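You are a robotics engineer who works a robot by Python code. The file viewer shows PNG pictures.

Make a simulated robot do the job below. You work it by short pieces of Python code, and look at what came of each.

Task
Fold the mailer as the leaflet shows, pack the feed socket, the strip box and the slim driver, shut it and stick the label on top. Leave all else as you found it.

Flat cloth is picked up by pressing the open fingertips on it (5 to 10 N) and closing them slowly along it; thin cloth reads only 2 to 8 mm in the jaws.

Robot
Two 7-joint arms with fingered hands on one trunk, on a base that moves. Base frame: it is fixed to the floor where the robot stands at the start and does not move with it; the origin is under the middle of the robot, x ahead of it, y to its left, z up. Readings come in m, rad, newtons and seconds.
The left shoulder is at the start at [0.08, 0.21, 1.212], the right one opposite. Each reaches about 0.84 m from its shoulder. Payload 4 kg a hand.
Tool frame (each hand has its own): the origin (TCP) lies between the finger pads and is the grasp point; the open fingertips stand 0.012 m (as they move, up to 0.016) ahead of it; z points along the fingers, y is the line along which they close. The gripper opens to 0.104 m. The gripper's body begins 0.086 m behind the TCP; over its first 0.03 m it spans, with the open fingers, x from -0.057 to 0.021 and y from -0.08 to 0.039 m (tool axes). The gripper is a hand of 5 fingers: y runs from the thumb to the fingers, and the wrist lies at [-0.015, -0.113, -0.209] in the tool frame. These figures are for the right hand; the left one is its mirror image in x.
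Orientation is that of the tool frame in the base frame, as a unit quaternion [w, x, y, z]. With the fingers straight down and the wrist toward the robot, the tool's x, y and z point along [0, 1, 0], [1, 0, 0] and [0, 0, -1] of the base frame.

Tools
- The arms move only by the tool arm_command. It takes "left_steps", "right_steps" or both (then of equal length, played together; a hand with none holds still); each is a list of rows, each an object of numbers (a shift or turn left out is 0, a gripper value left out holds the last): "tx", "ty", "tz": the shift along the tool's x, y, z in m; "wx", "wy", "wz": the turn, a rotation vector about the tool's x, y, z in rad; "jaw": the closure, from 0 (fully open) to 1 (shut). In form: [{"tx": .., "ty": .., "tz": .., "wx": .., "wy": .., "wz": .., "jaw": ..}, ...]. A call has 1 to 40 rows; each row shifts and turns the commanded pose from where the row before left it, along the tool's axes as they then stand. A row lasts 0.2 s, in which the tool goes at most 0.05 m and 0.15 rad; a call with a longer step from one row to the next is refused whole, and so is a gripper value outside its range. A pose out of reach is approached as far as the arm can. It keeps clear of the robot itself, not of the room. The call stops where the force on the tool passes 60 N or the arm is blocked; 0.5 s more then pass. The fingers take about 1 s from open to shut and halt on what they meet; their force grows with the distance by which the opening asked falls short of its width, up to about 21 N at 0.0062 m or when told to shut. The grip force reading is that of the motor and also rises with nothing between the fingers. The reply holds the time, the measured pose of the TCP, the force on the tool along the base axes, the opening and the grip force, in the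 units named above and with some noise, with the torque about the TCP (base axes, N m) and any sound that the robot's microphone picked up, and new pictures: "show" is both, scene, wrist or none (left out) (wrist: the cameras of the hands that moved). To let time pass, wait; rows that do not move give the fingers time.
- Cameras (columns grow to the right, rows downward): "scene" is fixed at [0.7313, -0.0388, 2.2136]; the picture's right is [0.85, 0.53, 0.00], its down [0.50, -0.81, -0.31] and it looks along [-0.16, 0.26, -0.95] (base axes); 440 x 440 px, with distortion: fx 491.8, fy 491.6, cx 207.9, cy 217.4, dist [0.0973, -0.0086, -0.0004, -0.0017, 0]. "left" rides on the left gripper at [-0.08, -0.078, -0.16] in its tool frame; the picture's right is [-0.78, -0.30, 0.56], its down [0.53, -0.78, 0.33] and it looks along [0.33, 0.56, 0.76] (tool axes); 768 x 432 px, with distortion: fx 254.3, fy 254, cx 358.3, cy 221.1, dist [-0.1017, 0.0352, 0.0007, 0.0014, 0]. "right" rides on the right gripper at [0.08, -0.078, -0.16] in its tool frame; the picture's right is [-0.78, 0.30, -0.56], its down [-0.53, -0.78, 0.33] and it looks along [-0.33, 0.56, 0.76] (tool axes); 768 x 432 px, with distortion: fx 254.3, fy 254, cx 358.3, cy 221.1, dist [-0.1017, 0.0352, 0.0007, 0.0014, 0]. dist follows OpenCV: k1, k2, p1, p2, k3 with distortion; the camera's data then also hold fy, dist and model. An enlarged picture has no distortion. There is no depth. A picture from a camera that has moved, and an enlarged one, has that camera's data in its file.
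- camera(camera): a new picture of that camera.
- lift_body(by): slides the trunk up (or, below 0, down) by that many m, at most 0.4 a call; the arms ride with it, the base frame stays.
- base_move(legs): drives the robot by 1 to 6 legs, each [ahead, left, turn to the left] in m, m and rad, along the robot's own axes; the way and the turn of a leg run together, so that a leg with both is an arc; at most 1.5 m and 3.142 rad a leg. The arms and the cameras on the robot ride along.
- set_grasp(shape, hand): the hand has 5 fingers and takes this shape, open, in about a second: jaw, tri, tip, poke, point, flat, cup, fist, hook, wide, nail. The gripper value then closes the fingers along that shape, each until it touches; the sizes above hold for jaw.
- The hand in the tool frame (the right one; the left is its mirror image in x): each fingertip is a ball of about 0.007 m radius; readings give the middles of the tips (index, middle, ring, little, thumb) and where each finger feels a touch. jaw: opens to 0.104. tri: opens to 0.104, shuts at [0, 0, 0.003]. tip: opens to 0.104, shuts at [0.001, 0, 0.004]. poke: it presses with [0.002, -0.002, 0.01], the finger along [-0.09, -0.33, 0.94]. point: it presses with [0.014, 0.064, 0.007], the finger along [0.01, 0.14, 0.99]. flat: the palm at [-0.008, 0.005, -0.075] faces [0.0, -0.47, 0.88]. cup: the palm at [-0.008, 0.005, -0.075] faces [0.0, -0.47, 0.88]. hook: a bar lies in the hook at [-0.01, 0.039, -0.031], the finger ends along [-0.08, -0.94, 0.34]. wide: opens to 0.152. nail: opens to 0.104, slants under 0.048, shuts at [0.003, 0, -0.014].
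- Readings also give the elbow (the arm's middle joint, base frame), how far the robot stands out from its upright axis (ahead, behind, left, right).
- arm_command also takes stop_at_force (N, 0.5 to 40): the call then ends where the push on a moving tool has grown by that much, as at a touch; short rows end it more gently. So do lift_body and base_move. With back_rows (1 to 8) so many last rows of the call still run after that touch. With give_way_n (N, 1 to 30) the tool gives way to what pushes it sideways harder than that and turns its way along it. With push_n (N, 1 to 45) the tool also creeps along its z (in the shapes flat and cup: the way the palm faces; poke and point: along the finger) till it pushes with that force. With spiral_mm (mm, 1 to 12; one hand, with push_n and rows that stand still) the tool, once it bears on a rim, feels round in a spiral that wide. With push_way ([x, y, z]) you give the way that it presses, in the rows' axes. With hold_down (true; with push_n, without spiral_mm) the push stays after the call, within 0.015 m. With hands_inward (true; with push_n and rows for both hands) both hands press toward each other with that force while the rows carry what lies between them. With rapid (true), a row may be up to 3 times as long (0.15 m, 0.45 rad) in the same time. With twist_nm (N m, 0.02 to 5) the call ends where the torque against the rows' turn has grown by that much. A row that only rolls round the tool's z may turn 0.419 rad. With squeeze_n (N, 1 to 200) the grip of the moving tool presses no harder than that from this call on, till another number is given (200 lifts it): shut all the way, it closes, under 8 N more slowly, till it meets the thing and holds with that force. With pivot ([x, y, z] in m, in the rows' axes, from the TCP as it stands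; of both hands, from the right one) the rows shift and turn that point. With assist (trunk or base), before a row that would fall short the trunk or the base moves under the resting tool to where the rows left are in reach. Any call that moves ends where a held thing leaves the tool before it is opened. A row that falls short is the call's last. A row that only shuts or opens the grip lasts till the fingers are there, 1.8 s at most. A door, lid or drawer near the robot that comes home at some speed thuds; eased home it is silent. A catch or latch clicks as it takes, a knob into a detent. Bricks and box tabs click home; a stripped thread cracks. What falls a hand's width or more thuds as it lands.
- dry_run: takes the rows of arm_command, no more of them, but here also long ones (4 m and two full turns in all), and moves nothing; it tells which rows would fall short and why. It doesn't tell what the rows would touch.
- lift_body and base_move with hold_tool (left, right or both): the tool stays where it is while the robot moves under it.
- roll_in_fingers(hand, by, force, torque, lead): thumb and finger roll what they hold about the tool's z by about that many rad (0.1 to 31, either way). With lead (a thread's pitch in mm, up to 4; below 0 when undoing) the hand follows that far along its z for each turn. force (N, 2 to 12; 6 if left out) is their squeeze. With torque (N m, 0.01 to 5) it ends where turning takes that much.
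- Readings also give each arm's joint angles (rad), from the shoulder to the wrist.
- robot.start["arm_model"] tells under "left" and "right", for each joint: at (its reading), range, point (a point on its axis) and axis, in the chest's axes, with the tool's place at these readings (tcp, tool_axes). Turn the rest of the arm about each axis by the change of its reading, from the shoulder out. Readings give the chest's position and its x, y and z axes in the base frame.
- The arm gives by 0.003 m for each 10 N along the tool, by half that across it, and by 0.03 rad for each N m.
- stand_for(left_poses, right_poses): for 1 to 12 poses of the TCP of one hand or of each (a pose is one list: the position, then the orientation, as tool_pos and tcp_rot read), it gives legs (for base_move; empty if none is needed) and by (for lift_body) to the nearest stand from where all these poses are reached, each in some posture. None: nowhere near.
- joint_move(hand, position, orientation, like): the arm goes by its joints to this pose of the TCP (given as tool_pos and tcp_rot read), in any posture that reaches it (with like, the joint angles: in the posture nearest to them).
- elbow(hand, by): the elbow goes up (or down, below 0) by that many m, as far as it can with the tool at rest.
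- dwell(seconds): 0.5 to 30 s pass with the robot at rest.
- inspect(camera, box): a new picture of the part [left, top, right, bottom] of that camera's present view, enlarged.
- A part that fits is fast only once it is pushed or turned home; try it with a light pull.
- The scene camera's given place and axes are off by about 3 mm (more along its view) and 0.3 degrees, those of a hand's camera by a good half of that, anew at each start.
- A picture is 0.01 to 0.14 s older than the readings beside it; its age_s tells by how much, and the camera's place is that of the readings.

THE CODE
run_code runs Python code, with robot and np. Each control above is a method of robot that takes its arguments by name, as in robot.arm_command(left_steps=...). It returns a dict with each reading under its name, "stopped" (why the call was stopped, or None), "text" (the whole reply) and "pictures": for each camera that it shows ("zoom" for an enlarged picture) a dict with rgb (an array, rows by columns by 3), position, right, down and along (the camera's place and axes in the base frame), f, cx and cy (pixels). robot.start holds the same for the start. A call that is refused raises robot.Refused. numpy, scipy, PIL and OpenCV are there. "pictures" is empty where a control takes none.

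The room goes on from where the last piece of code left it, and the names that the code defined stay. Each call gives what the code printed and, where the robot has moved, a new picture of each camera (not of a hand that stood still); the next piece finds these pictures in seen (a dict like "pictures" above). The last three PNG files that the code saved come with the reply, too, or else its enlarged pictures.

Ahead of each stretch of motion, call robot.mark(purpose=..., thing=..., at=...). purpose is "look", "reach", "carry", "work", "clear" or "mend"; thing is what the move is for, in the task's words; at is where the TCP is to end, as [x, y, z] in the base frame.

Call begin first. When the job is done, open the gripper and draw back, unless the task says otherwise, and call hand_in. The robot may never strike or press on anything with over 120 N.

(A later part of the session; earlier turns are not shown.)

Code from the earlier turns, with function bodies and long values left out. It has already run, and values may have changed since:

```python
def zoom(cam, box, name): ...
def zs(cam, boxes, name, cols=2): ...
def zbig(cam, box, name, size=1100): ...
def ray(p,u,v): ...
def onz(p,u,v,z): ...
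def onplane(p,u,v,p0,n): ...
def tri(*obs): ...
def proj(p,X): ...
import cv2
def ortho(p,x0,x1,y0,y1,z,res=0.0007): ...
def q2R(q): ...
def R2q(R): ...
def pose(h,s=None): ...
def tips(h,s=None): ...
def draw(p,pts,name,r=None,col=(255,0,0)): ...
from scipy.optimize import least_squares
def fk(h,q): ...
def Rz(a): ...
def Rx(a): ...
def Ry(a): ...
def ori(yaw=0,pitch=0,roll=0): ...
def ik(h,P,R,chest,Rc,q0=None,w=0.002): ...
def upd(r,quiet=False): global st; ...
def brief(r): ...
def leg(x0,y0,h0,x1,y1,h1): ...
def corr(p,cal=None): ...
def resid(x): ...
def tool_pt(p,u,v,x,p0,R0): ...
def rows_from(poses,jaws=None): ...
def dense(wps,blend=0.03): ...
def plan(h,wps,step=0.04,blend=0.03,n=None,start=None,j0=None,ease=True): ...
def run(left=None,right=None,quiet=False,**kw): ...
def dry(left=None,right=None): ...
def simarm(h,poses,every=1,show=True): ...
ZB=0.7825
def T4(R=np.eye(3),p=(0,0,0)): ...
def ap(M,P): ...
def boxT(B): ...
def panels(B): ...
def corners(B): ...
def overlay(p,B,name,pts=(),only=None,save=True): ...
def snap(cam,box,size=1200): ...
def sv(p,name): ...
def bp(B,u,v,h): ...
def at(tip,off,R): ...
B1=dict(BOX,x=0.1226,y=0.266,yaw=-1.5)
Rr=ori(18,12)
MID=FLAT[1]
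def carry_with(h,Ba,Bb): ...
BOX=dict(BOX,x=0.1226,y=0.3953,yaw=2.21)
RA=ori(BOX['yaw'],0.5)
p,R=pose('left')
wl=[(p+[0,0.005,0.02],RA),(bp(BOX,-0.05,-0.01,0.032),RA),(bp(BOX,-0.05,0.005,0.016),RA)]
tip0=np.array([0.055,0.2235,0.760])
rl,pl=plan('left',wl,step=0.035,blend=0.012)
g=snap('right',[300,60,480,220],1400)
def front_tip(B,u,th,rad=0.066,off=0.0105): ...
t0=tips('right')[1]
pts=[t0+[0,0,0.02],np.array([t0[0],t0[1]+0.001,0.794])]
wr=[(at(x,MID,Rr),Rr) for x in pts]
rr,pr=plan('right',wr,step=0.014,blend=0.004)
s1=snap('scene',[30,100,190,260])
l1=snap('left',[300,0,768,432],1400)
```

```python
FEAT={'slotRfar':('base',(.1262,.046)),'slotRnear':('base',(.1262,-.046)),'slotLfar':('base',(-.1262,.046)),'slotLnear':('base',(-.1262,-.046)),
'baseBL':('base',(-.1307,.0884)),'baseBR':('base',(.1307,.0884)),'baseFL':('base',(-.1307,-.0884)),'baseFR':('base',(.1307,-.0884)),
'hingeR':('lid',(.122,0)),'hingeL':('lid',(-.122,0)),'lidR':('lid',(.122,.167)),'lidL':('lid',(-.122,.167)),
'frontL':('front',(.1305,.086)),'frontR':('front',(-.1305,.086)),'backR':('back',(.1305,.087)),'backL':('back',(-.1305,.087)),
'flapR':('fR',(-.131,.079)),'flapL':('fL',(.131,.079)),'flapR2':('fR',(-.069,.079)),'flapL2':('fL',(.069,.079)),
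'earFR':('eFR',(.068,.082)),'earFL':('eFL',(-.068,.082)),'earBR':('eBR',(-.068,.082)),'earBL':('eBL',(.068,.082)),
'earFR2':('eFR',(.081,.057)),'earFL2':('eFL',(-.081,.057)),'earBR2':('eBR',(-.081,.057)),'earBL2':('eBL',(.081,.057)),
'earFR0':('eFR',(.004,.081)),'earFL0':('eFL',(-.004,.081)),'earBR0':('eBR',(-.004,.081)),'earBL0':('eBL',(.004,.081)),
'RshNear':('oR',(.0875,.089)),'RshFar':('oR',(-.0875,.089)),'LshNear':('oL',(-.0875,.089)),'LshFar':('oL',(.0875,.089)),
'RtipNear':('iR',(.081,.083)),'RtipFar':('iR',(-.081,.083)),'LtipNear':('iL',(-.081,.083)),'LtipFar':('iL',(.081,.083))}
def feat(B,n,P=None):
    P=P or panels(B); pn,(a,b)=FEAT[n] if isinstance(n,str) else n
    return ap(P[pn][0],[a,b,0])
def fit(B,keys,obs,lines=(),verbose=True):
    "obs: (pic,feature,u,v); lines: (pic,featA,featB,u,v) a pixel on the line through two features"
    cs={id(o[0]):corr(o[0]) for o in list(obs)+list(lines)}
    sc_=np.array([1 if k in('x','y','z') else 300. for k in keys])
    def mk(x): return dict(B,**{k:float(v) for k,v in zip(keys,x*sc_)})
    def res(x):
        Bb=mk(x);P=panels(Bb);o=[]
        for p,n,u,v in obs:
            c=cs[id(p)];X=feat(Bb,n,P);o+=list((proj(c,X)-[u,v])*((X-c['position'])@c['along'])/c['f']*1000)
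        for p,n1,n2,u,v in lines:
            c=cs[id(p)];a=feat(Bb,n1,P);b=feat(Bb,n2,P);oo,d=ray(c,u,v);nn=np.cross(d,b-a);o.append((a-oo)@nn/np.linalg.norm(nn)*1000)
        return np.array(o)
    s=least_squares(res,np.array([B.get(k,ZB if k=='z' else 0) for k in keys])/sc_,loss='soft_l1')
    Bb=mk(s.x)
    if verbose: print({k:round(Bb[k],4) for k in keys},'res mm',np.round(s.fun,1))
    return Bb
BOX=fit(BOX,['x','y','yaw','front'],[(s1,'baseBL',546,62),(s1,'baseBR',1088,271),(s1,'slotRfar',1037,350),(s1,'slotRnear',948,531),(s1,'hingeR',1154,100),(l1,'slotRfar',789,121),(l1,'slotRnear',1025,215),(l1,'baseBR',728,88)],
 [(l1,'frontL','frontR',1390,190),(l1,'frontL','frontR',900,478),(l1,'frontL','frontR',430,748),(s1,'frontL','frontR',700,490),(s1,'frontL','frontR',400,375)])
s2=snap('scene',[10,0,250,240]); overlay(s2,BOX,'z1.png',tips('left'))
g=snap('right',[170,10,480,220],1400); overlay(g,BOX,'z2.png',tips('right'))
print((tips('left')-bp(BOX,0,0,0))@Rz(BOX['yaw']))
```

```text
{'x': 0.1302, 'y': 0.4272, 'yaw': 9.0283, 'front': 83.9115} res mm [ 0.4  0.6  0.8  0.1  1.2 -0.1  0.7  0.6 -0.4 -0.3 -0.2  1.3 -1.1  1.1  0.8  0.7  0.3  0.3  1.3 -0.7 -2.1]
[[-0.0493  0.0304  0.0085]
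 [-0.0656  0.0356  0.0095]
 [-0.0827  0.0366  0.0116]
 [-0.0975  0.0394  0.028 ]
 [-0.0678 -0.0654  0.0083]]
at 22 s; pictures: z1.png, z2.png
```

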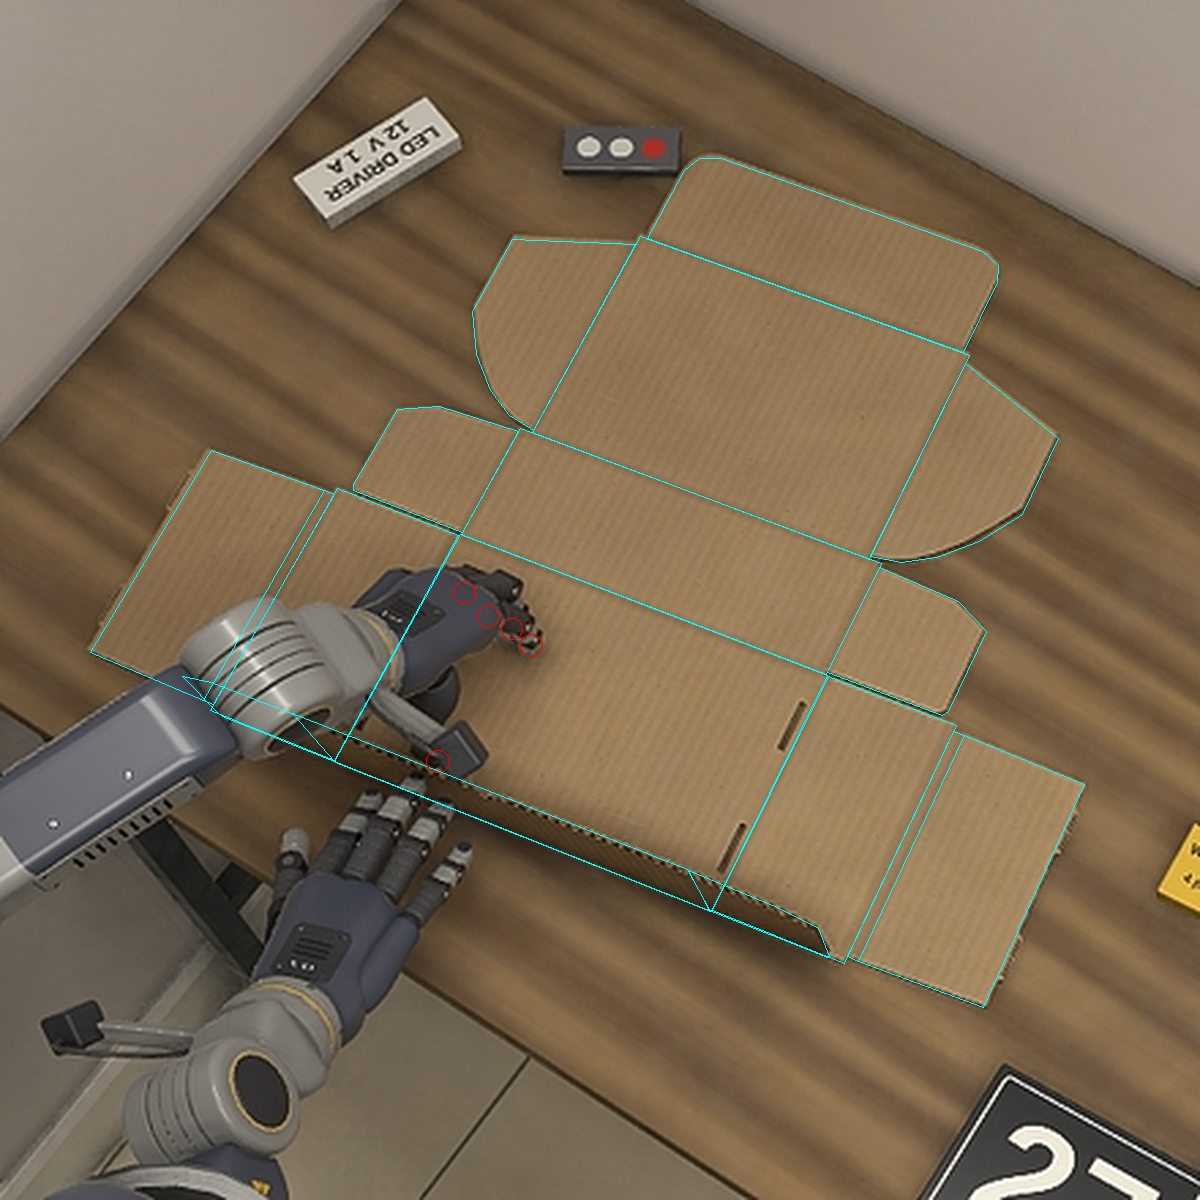

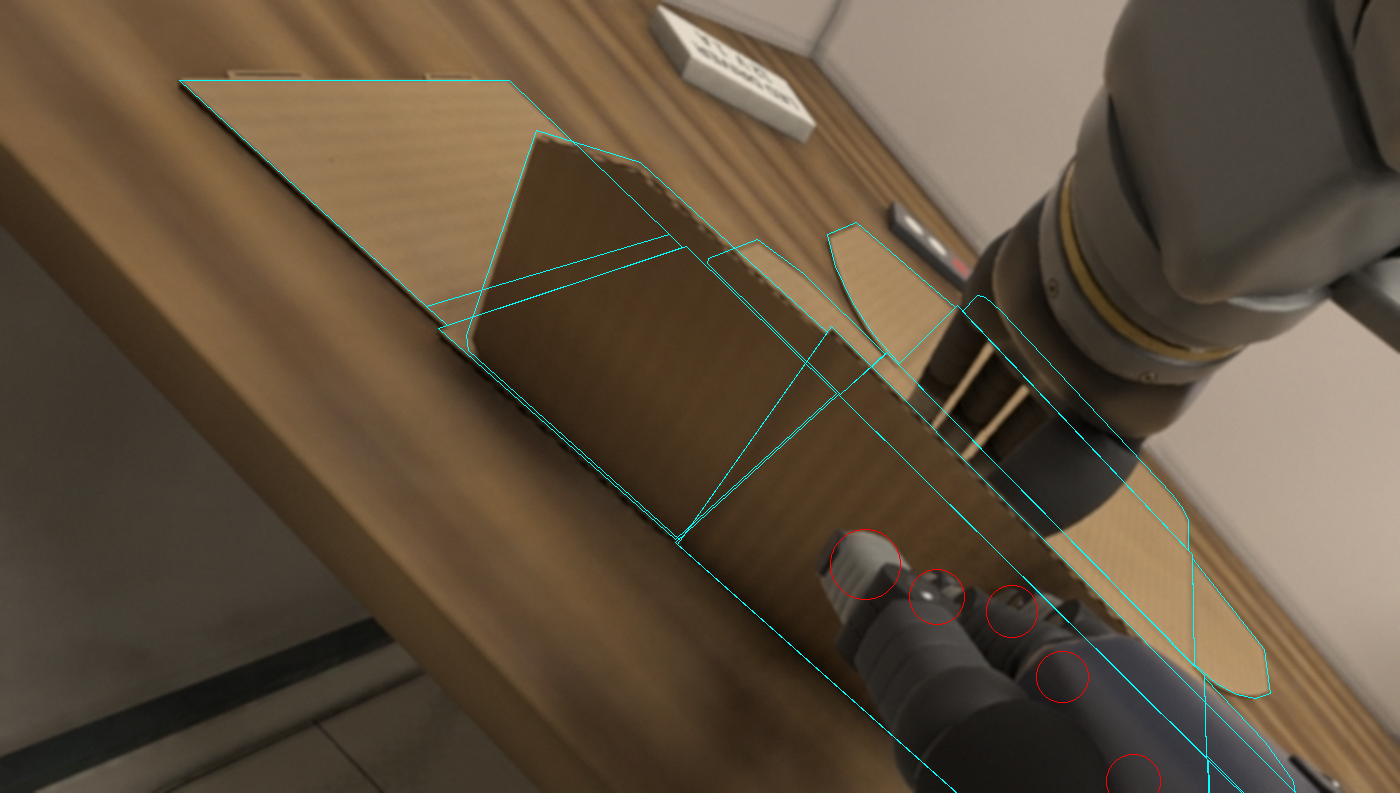

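```python
print((tips('right')-bp(BOX,0,0,0))@Rz(BOX['yaw']))
wr=[(at(front_tip(BOX,-0.045,68,0.066,0.013),MID,Rr),Rr),(at(front_tip(BOX,-0.045,50,0.066,0.013),MID,Rr),Rr)]
rr,pr=plan('right',wr,step=0.014,blend=0.004)
robot.mark(purpose='mend',thing='mailer front wall',at=list(wr[-1][0]))
r=run(right=rr+[{},{}])
s1=snap('scene',[60,120,220,280]); overlay(s1,dict(BOX,front=55),'z1.png',tips('right'))
l1=snap('left',[300,0,768,432],1400); overlay(l1,dict(BOX,front=55),'z2.png')
g=snap('right',[170,10,480,220],1400); overlay(g,dict(BOX,front=55),'z3.png',tips('right'))
```

```text
[[-0.0676 -0.1219  0.0645]
 [-0.0476 -0.105   0.0682]
 [-0.0259 -0.1111  0.0676]
 [ 0.0005 -0.1335  0.0709]
 [-0.0904 -0.1674  0.0816]]
t=23.1 stopped=None
  l p=[0.0722, 0.4003, 0.7939] F=[-0.3, -0.8, 8.6] w=0.0864 g=0.3 elbow=[-0.0474, 0.0053, 0.9743]
  r p=[0.1278, 0.1843, 0.7817] F=[-0.6, 0.8, -0.2] w=0.0 g=0.0 elbow=[0.3849, -0.1833, 1.0054]
  > left_mean force: [0.81, -0.38, 8.11]
  > left_still pressing with: 8
  > left_touch: [-, [0.0084, 0.0531, 0.0108], -, -, [-0.0014, -0.0552, 0.01]]
  > right_mean force: [-0.04, -0.04, -0.25]
  > right joints allow a turn about the tool's z of: [0.698, -2.793]
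at 23 s; pictures: scene, right, z1.png, z2.png, z3.png
```

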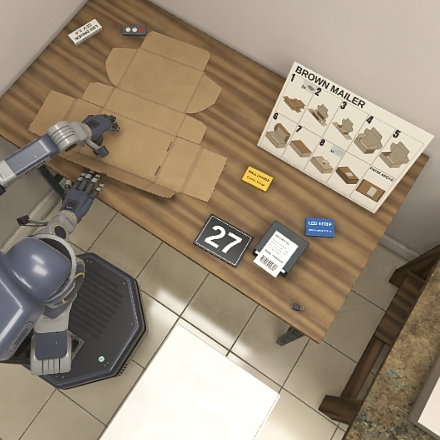

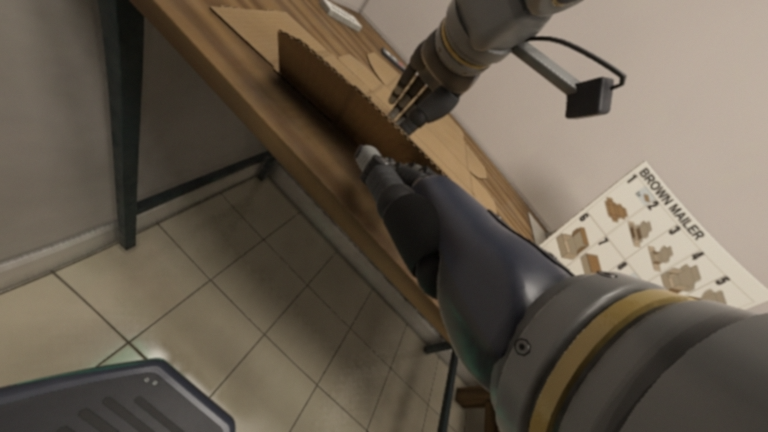

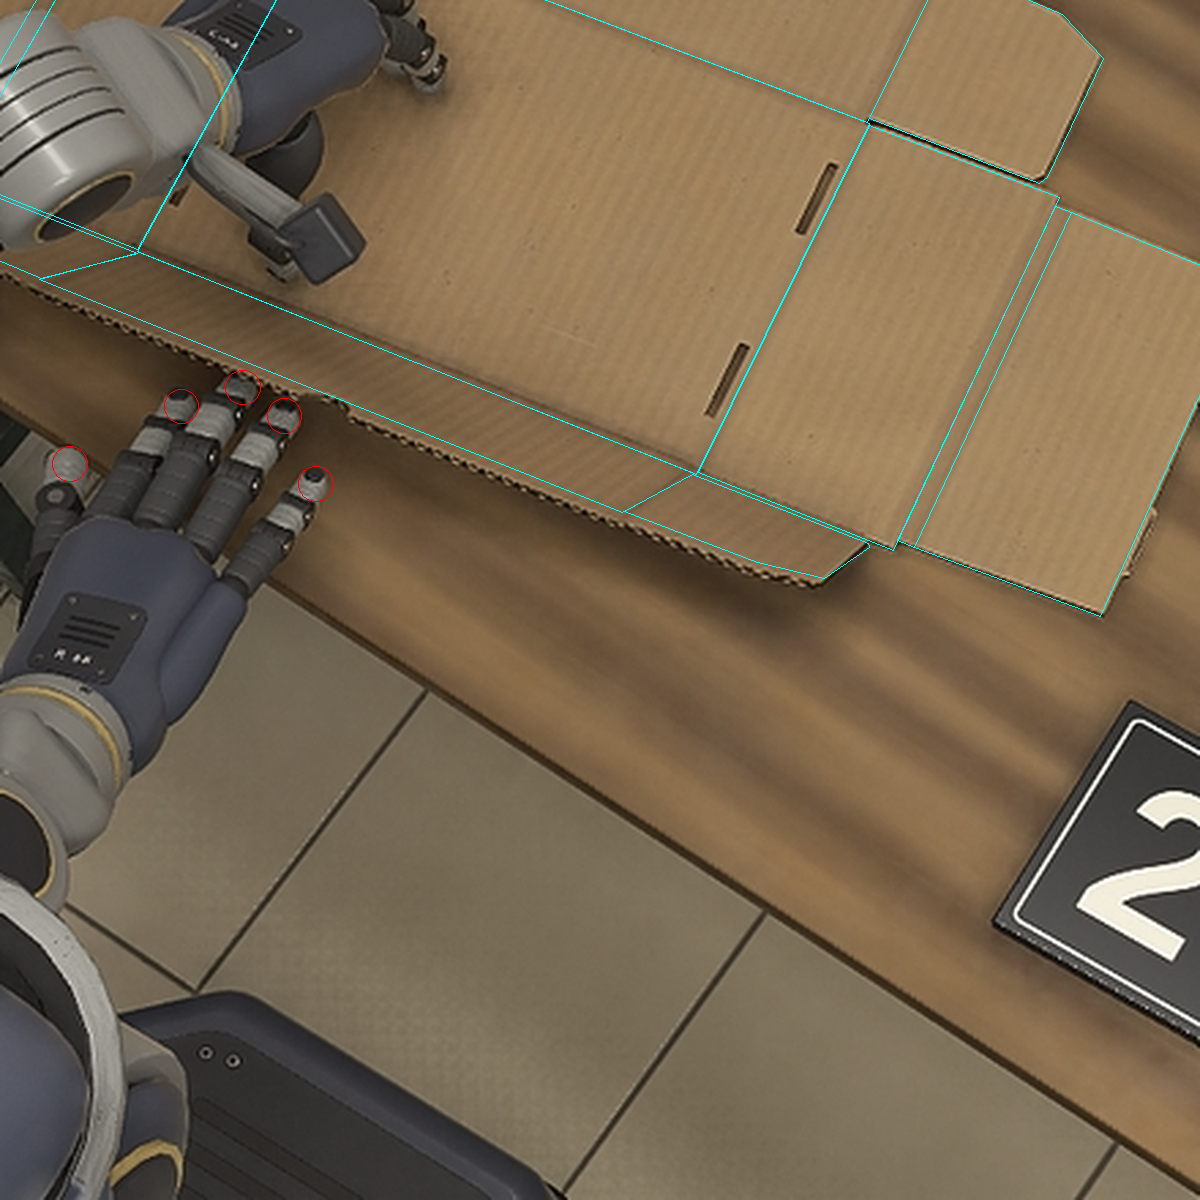

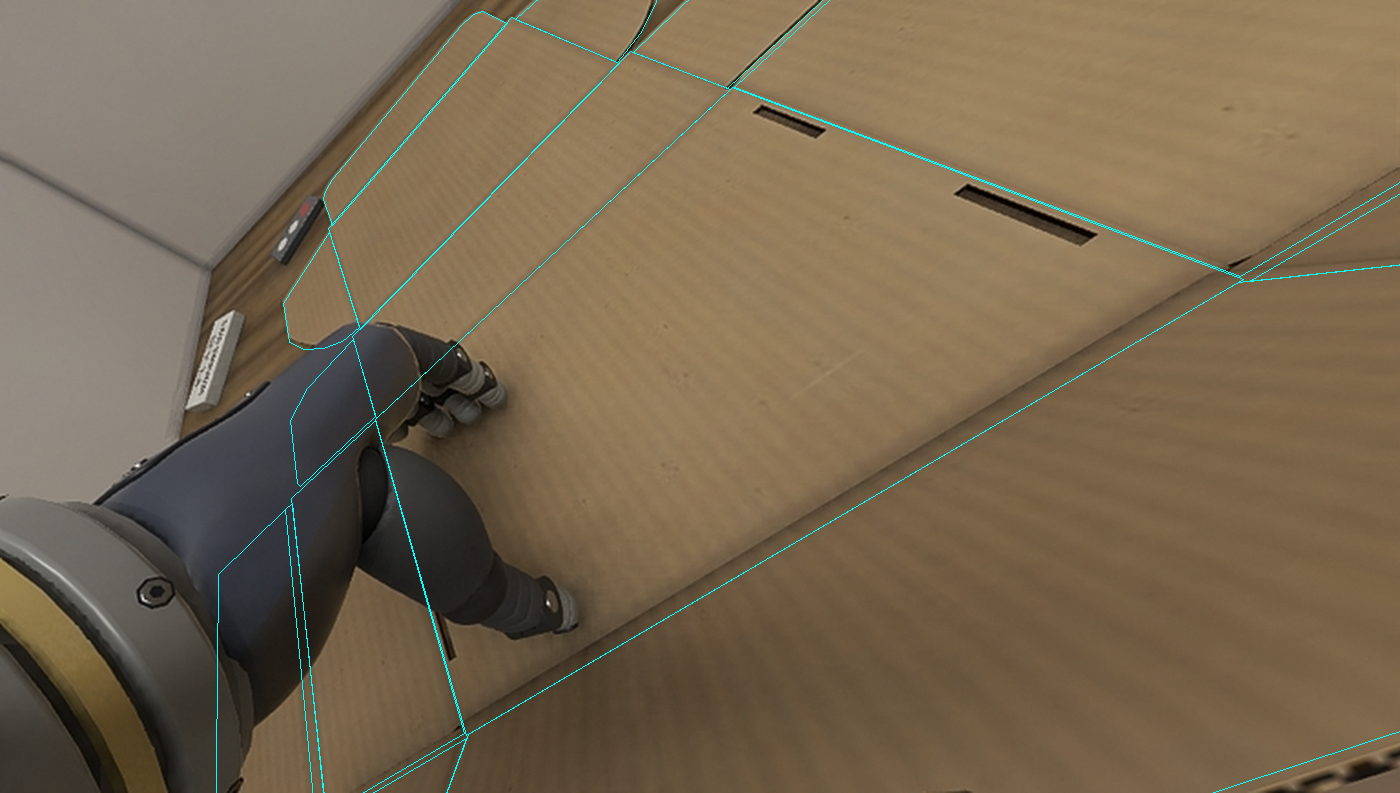

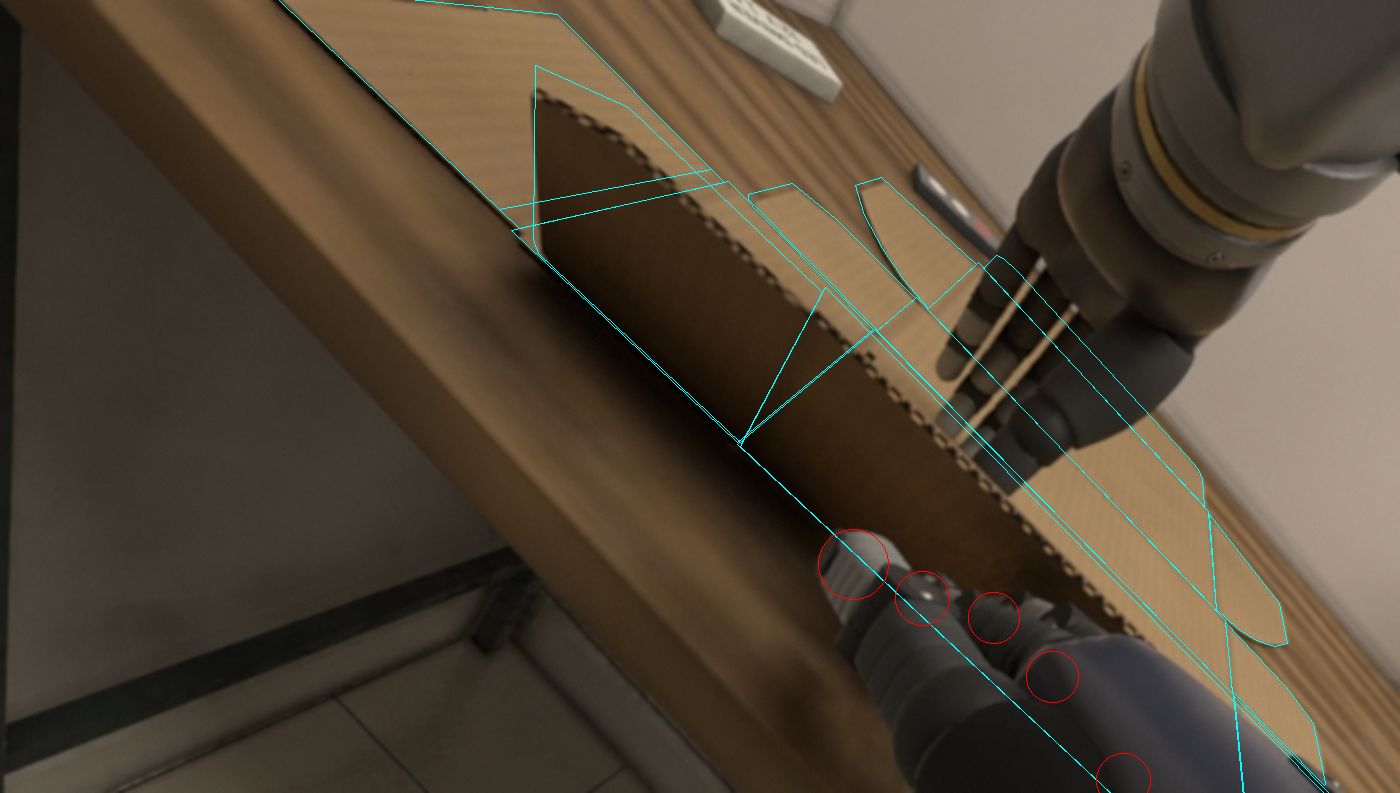

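```python
ZB=0.781   # mid-plane of the base panel; faces are 0.0015 to either side
def feat(B,n,P=None):
    P=P or panels(B); z=0.0015
    if isinstance(n,str):
        if n.endswith('.m'): z=0;n=n[:-2]
        elif n.endswith('.o'): z=-0.0015;n=n[:-2]
        pn,ab=FEAT[n]
    else: pn,ab=n
    return ap(P[pn][0],[ab[0],ab[1],ab[2] if len(ab)>2 else z])
def bp(B,u,v,h): return ap(boxT(B),[u,v,h+0.0015])
def inb(B,X): return (np.array(X)-bp(B,0,0,0))@boxT(B)[:3,:3]
BOX=fit(BOX,['x','y','yaw','front','eFL','eFR'],[(s1,'slotRfar',817,198),(s1,'slotRnear',728,380),(s1,'baseBR',869,121),(s1,'RtipNear',1101,614),(l1,'slotRfar',789,121),(l1,'slotRnear',1026,214),(l1,'baseBR',728,88),(g,'earFL.m',537,93),(s1,'earFR.m',819,584)],
 [(s1,'frontL.m','frontR.m',600,511),(s1,'frontL.m','frontR.m',100,317),(g,'frontL.m','frontR.m',1000,500),(g,'frontL.m','frontR.m',880,380),(l1,'frontL.m','frontR.m',1350,773)])
M=panels(BOX)['front'][0]; print(ap(np.linalg.inv(M),tips('right')))
g2=snap('right',[350,125,450,185],1400); sv(g2,'z1.png')
```

```text
{'x': 0.1302, 'y': 0.4284, 'yaw': 9.0683, 'front': 51.3291, 'eFL': 1.3504, 'eFR': 0.8654} res mm [ 1.   0.3  0.7  0.4  0.1 -0.3  0.6 -0.1 -0.1  0.7 -1.   0.6  0.8  0.2 -1.6 -3.3  2.4  0.3  1.8 -0.4 -0.2 -0.3 -0. ]
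[[ 0.0652  0.0746 -0.0283]
 [ 0.0449  0.0659 -0.0142]
 [ 0.0228  0.0704 -0.0171]
 [-0.0036  0.0869 -0.0326]
 [ 0.0875  0.1163 -0.0522]]
at 23 s; pictures: z1.png
```

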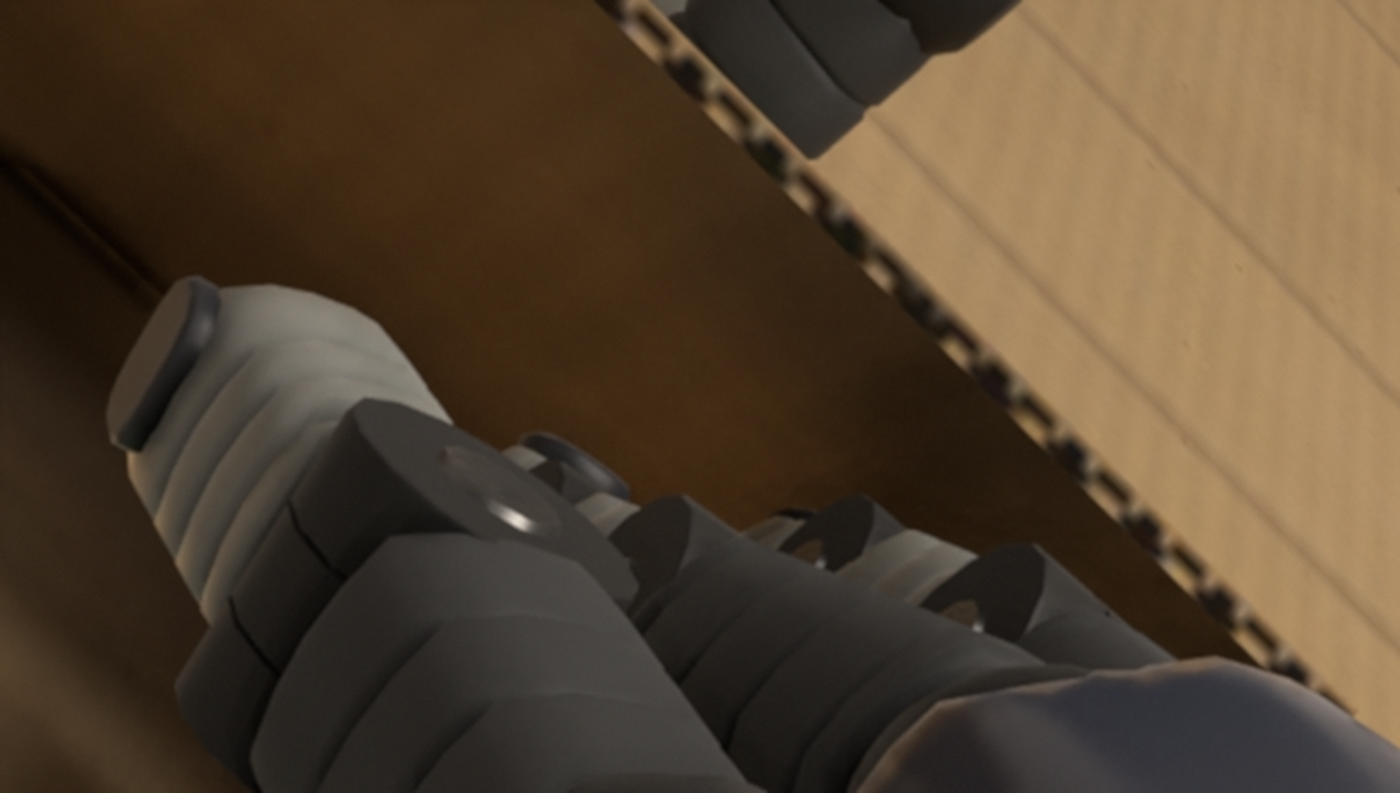

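```python
RA=ori(BOX['yaw'],-0.3)
p,R=pose('left')
wl=[(p+[0,0.003,0.014],R),(bp(BOX,-0.035,0.04,0.024),RA)]
rl,pl=plan('left',wl,step=0.03,blend=0.008)
robot.mark(purpose='mend',thing='mailer',at=list(bp(BOX,-0.035,0.04,0.011)))
r=run(left=rl); print(wl[-1][0], np.array(r['left_tool_pos'])-wl[-1][0])
d=r['left_tool_pos'][2]-0.7945
r=run(left=[dict(tz=d*.7),dict(tz=d*.3+0.002),dict(tz=0.002),{},{}],push_n=16,hold_down=True)
print(inb(BOX,tips('left')))
```

```text
t=24.2 stopped=None
  l p=[0.0883, 0.4604, 0.7993] F=[0.6, -0.1, 0.5] w=0.0878 g=0.0 elbow=[-0.0286, 0.0764, 0.9946]
  r p=[0.1286, 0.1856, 0.7828] F=[0.1, -0.8, -0.4] w=0.0 g=0.0 elbow=[0.386, -0.1827, 1.012]
  > left joints allow a turn about the tool's z of: [1.745, -1.222]
[0.0894 0.4624 0.8065] [-0.0011 -0.002  -0.0072]
t=25.7 stopped=None
  l p=[0.0895, 0.4626, 0.7933] F=[-2.8, -4.4, 18.8] w=0.0886 g=0.1 elbow=[-0.0261, 0.074, 0.9937]
  r p=[0.1283, 0.1827, 0.7832] F=[0.4, 0.0, -0.7] w=0.0 g=0.1 elbow=[0.3882, -0.1831, 1.0105]
  > left_mean force: [-1.97, -3.88, 18.6]
  > left_still pressing with: 16
  > left_touch: [-, [0.0082, 0.0502, 0.0115], -, -, [-0.0009, -0.0535, 0.0097]]
  > right_mean force: [-0.14, -0.13, 0.1]
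  > left joints allow a turn about the tool's z of: [1.745, -1.222]
[[-0.0294  0.0916  0.0072]
 [-0.0466  0.089   0.008 ]
 [-0.0627  0.0915  0.0112]
 [-0.0777  0.0923  0.0277]
 [-0.035  -0.012   0.0074]]
at 26 s; pictures: scene, left
```

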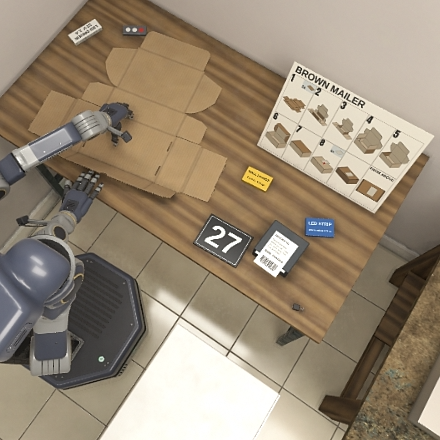

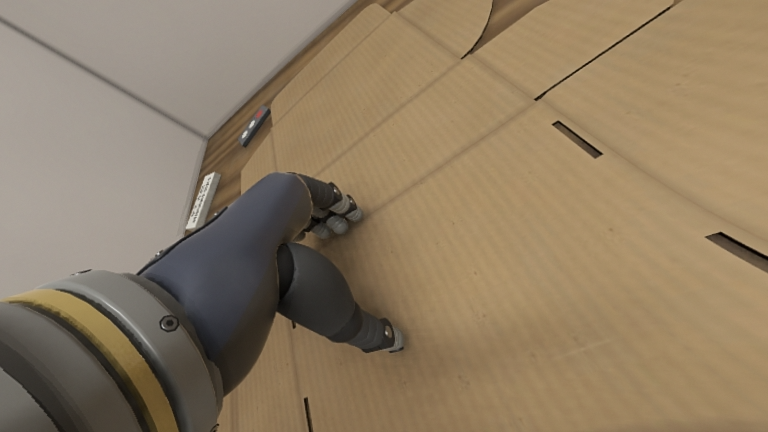

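```python
def front_tip(B,u,th,rad=0.066,off=0.012):
    t=np.radians(th); return ap(boxT(B),[u,-0.0884-rad*np.cos(t)-off*np.sin(t),rad*np.sin(t)-off*np.cos(t)])
wr=[(at(front_tip(BOX,-0.04,th,0.068),MID,Rr),Rr) for th in (65,80,95,110,126)]
rr,pr=plan('right',wr,step=0.014,blend=0.004)
robot.mark(purpose='work',thing='mailer front wall',at=list(wr[-1][0]))
r=run(right=rr+[{},{}])
BOX['front']=126
s1=snap('scene',[50,90,220,260]); overlay(s1,BOX,'z1.png',tips('right'))
l1=snap('left',[300,0,768,432],1400); overlay(l1,BOX,'z2.png')
g=snap('right',[170,10,480,220],1400); overlay(g,BOX,'z3.png',tips('right'))
```

```text
t=28.4 stopped=None
  l p=[0.0913, 0.4655, 0.7952] F=[-0.6, 1.4, 15.2] w=0.0866 g=0.1 elbow=[-0.0261, 0.074, 0.9937]
  r p=[0.1195, 0.2681, 0.8033] F=[-0.6, -3.1, 1.3] w=0.0 g=0.0 elbow=[0.3845, -0.097, 0.9772]
  > left_mean force: [-0.78, 1.69, 15.51]
  > left_still pressing with: 16
  > left_touch: [-, [0.0092, 0.0562, 0.0102], -, -, [-0.0036, -0.0585, 0.0096]]
  > right_mean force: [0.51, -3.71, 0.17]
  > right_touch: [-, [-0.0166, 0.1156, -0.0219], -, -, -]
  > right joints allow a turn about the tool's z of: [0.873, -2.269]
at 28 s; pictures: scene, right, z1.png, z2.png, z3.png
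```

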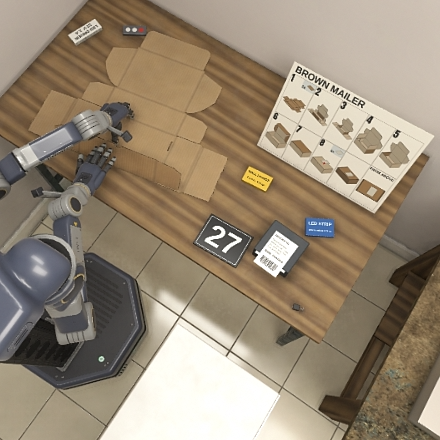

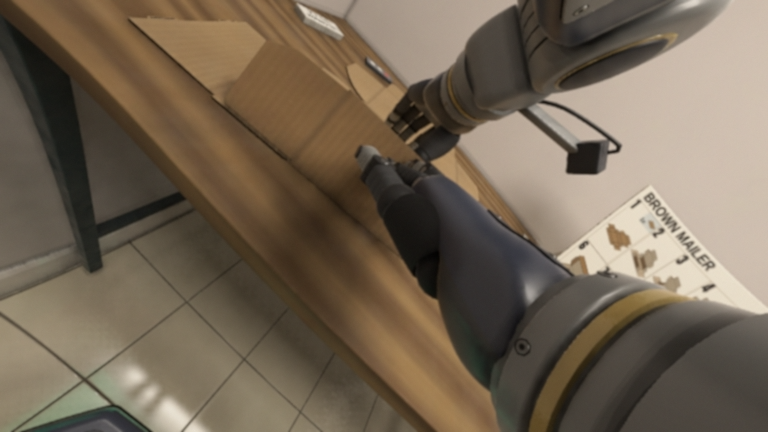

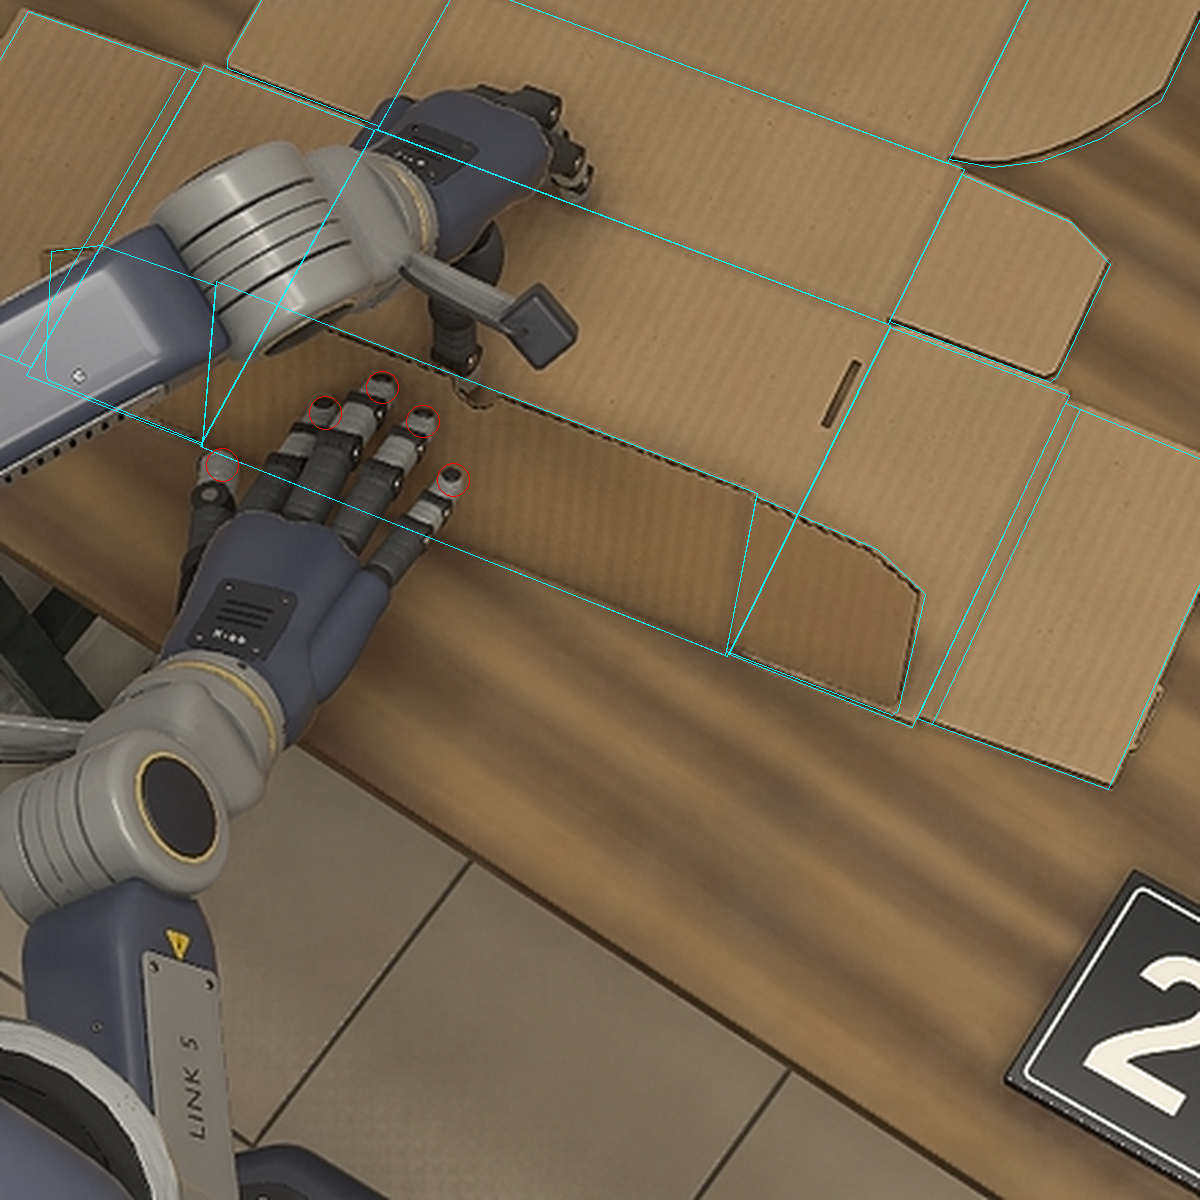

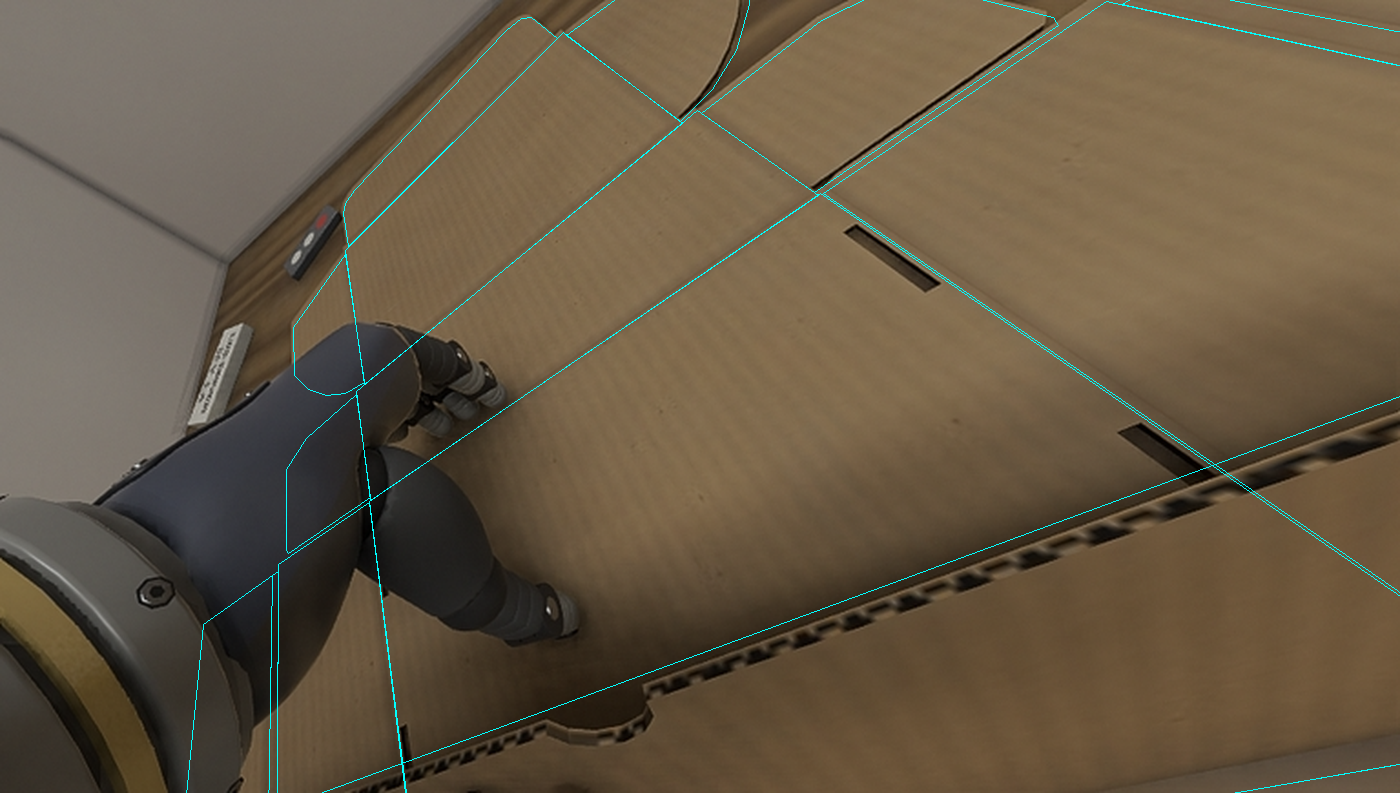

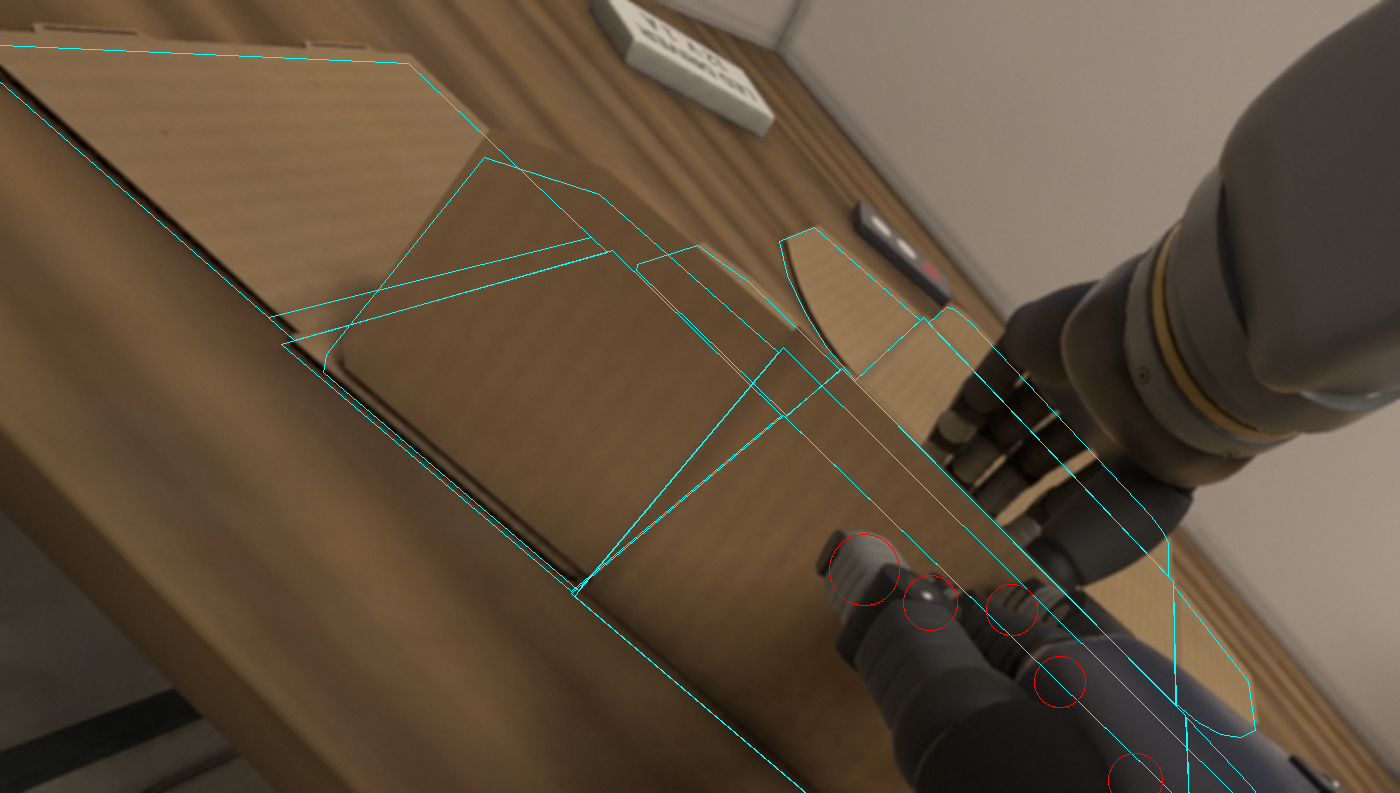

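```python
ZB=0.7825  # inner (top) face; hinges lie in it
def feat(B,n,P=None):
    P=P or panels(B); z=0.0
    if isinstance(n,str):
        if n.endswith('.m'): z=-0.0015;n=n[:-2]
        elif n.endswith('.o'): z=-0.003;n=n[:-2]
        pn,ab=FEAT[n]
    else: pn,ab=n
    return ap(P[pn][0],[ab[0],ab[1],ab[2] if len(ab)>2 else z])
def bp(B,u,v,h): return ap(boxT(B),[u,v,h])
BOX=fit(BOX,['x','y','yaw','front'],[(s1,'slotRfar',842,394),(s1,'baseBR',889,320),(s1,'RtipNear',1110,785),(s1,'hingeR',949,157),(l1,'slotRfar',892,258),(l1,'baseBR',813,189),(g,'earFL.o',490,128),(g,'earFL2.o',603,168)],
 [(s1,'frontL.m','frontR.m',600,437),(s1,'frontL.m','frontR.m',360,342),(l1,'frontL.m','frontR.m',1000,562),(l1,'frontL.m','frontR.m',700,673),(l1,'frontL.m','frontR.m',450,757)])
print(ap(np.linalg.inv(panels(BOX)['front'][0]),tips('right')[1]))
```

```text
{'x': 0.1295, 'y': 0.431, 'yaw': 8.8576, 'front': 122.5851} res mm [ 0.4 -0.5  0.5 -0.4 -0.9 -0.   0.4  0.4 -1.7  0.3  0.6  0.2 -1.2  1.5 -0.2  0.8 -1.2 -1.   1.   0.2  0.7]
[ 0.0398  0.0733 -0.0109]
at 28 s; pictures: none, as the robot has not moved
```

```python
from matplotlib.path import Path as MPath
from scipy.optimize import minimize, minimize_scalar
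def masspts(B,res=0.015):
    out=[]
    for n,(M,o) in panels(B).items():
        o=np.array(o); g=np.stack(np.meshgrid(np.arange(o[:,0].min()+res/2,o[:,0].max(),res),np.arange(o[:,1].min()+res/2,o[:,1].max(),res)),-1).reshape(-1,2)
        if len(g)==0: continue
        g=g[MPath(o).contains_points(g)]
        out.append(ap(M,np.c_[g,np.zeros(len(g))]))
    return np.vstack(out)
def simpull(B,u,d,n=30):
    P=inb(B,masspts(dict(B,front=88)))[:,:2]; c=np.array([u,-0.0884]); yaw=np.radians(B['yaw']); C=bp(B,u,-0.0884,0)[:2]
    for i in range(n):
        R=Rz(np.degrees(yaw))[:2,:2]; W=(P-c)@R.T; dd=np.array(d)/n
        f=lambda w:np.linalg.norm(dd+w*np.c_[-W[:,1],W[:,0]],axis=1).sum()
        yaw+=minimize_scalar(f,bounds=(-.05,.05),method='bounded').x; C=C+dd
    cen=C-Rz(np.degrees(yaw))[:2,:2]@c
    return cen,np.degrees(yaw)
print(inb(BOX,masspts(dict(BOX,front=88))).mean(0))
for u in (0.0,0.03,0.05,0.07):
    tgt=bp(dict(BOX,x=0.112,y=0.266,yaw=-1.5),u,-0.0884,0)[:2]; d=tgt-bp(BOX,u,-0.0884,0)[:2]
    print(u,d,simpull(BOX,u,d))
```

```text
Traceback (most recent call last):
  File "code31", line 2, in <module>
    from matplotlib.path import Path as MPath
ModuleNotFoundError: No module named 'matplotlib'
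at 28 s; pictures: none, as the robot has not moved
```

```python
from scipy.optimize import minimize, minimize_scalar
def masspts(B,res=0.012):
    out=[]
    for n,(M,o) in panels(B).items():
        o=np.array(o); g=np.stack(np.meshgrid(np.arange(o[:,0].min()+res/2,o[:,0].max(),res),np.arange(o[:,1].min()+res/2,o[:,1].max(),res)),-1).reshape(-1,2)
        if len(g)==0: continue
        c=(o*1000).astype(np.float32)
        g=np.array([x for x in g if cv2.pointPolygonTest(c,(float(x[0]*1000),float(x[1]*1000)),False)>=0])
        out.append(ap(M,np.c_[g,np.zeros(len(g))]))
    return np.vstack(out)
def simpull(B,u,d,n=30):
    P=inb(B,masspts(dict(B,front=88)))[:,:2]; c=np.array([u,-0.0884]); yaw=np.radians(B['yaw']); C=bp(B,u,-0.0884,0)[:2]
    for i in range(n):
        R=Rz(np.degrees(yaw))[:2,:2]; W=(P-c)@R.T; dd=np.array(d)/n
        f=lambda w:np.linalg.norm(dd+w*np.c_[-W[:,1],W[:,0]],axis=1).sum()
        yaw+=minimize_scalar(f,bounds=(-.05,.05),method='bounded',options=dict(xatol=1e-7)).x; C=C+dd
    cen=C-Rz(np.degrees(yaw))[:2,:2]@c
    return cen,np.degrees(yaw)
print(inb(BOX,masspts(dict(BOX,front=88))).mean(0))
for u in (0.0,0.02,0.04,0.06):
    tgt=bp(dict(BOX,x=0.112,y=0.266,yaw=-1.5),u,-0.0884,0)[:2]; d=tgt-bp(BOX,u,-0.0884,0)[:2]
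    print(u,d,simpull(BOX,u,d))
```

```text
[-0.0004  0.0936  0.0057]
0.0 [-0.0334 -0.1661] (array([0.1092, 0.266 ]), np.float64(0.30796366233711625))
0.02 [-0.0332 -0.1697] (array([0.1133, 0.2662]), np.float64(-2.310109935774819))
0.04 [-0.0329 -0.1733] (array([0.1174, 0.2681]), np.float64(-4.915387072713017))
0.06 [-0.0327 -0.1769] (array([0.1216, 0.2715]), np.float64(-7.429025069631334))
at 28 s; pictures: none, as the robot has not moved
```

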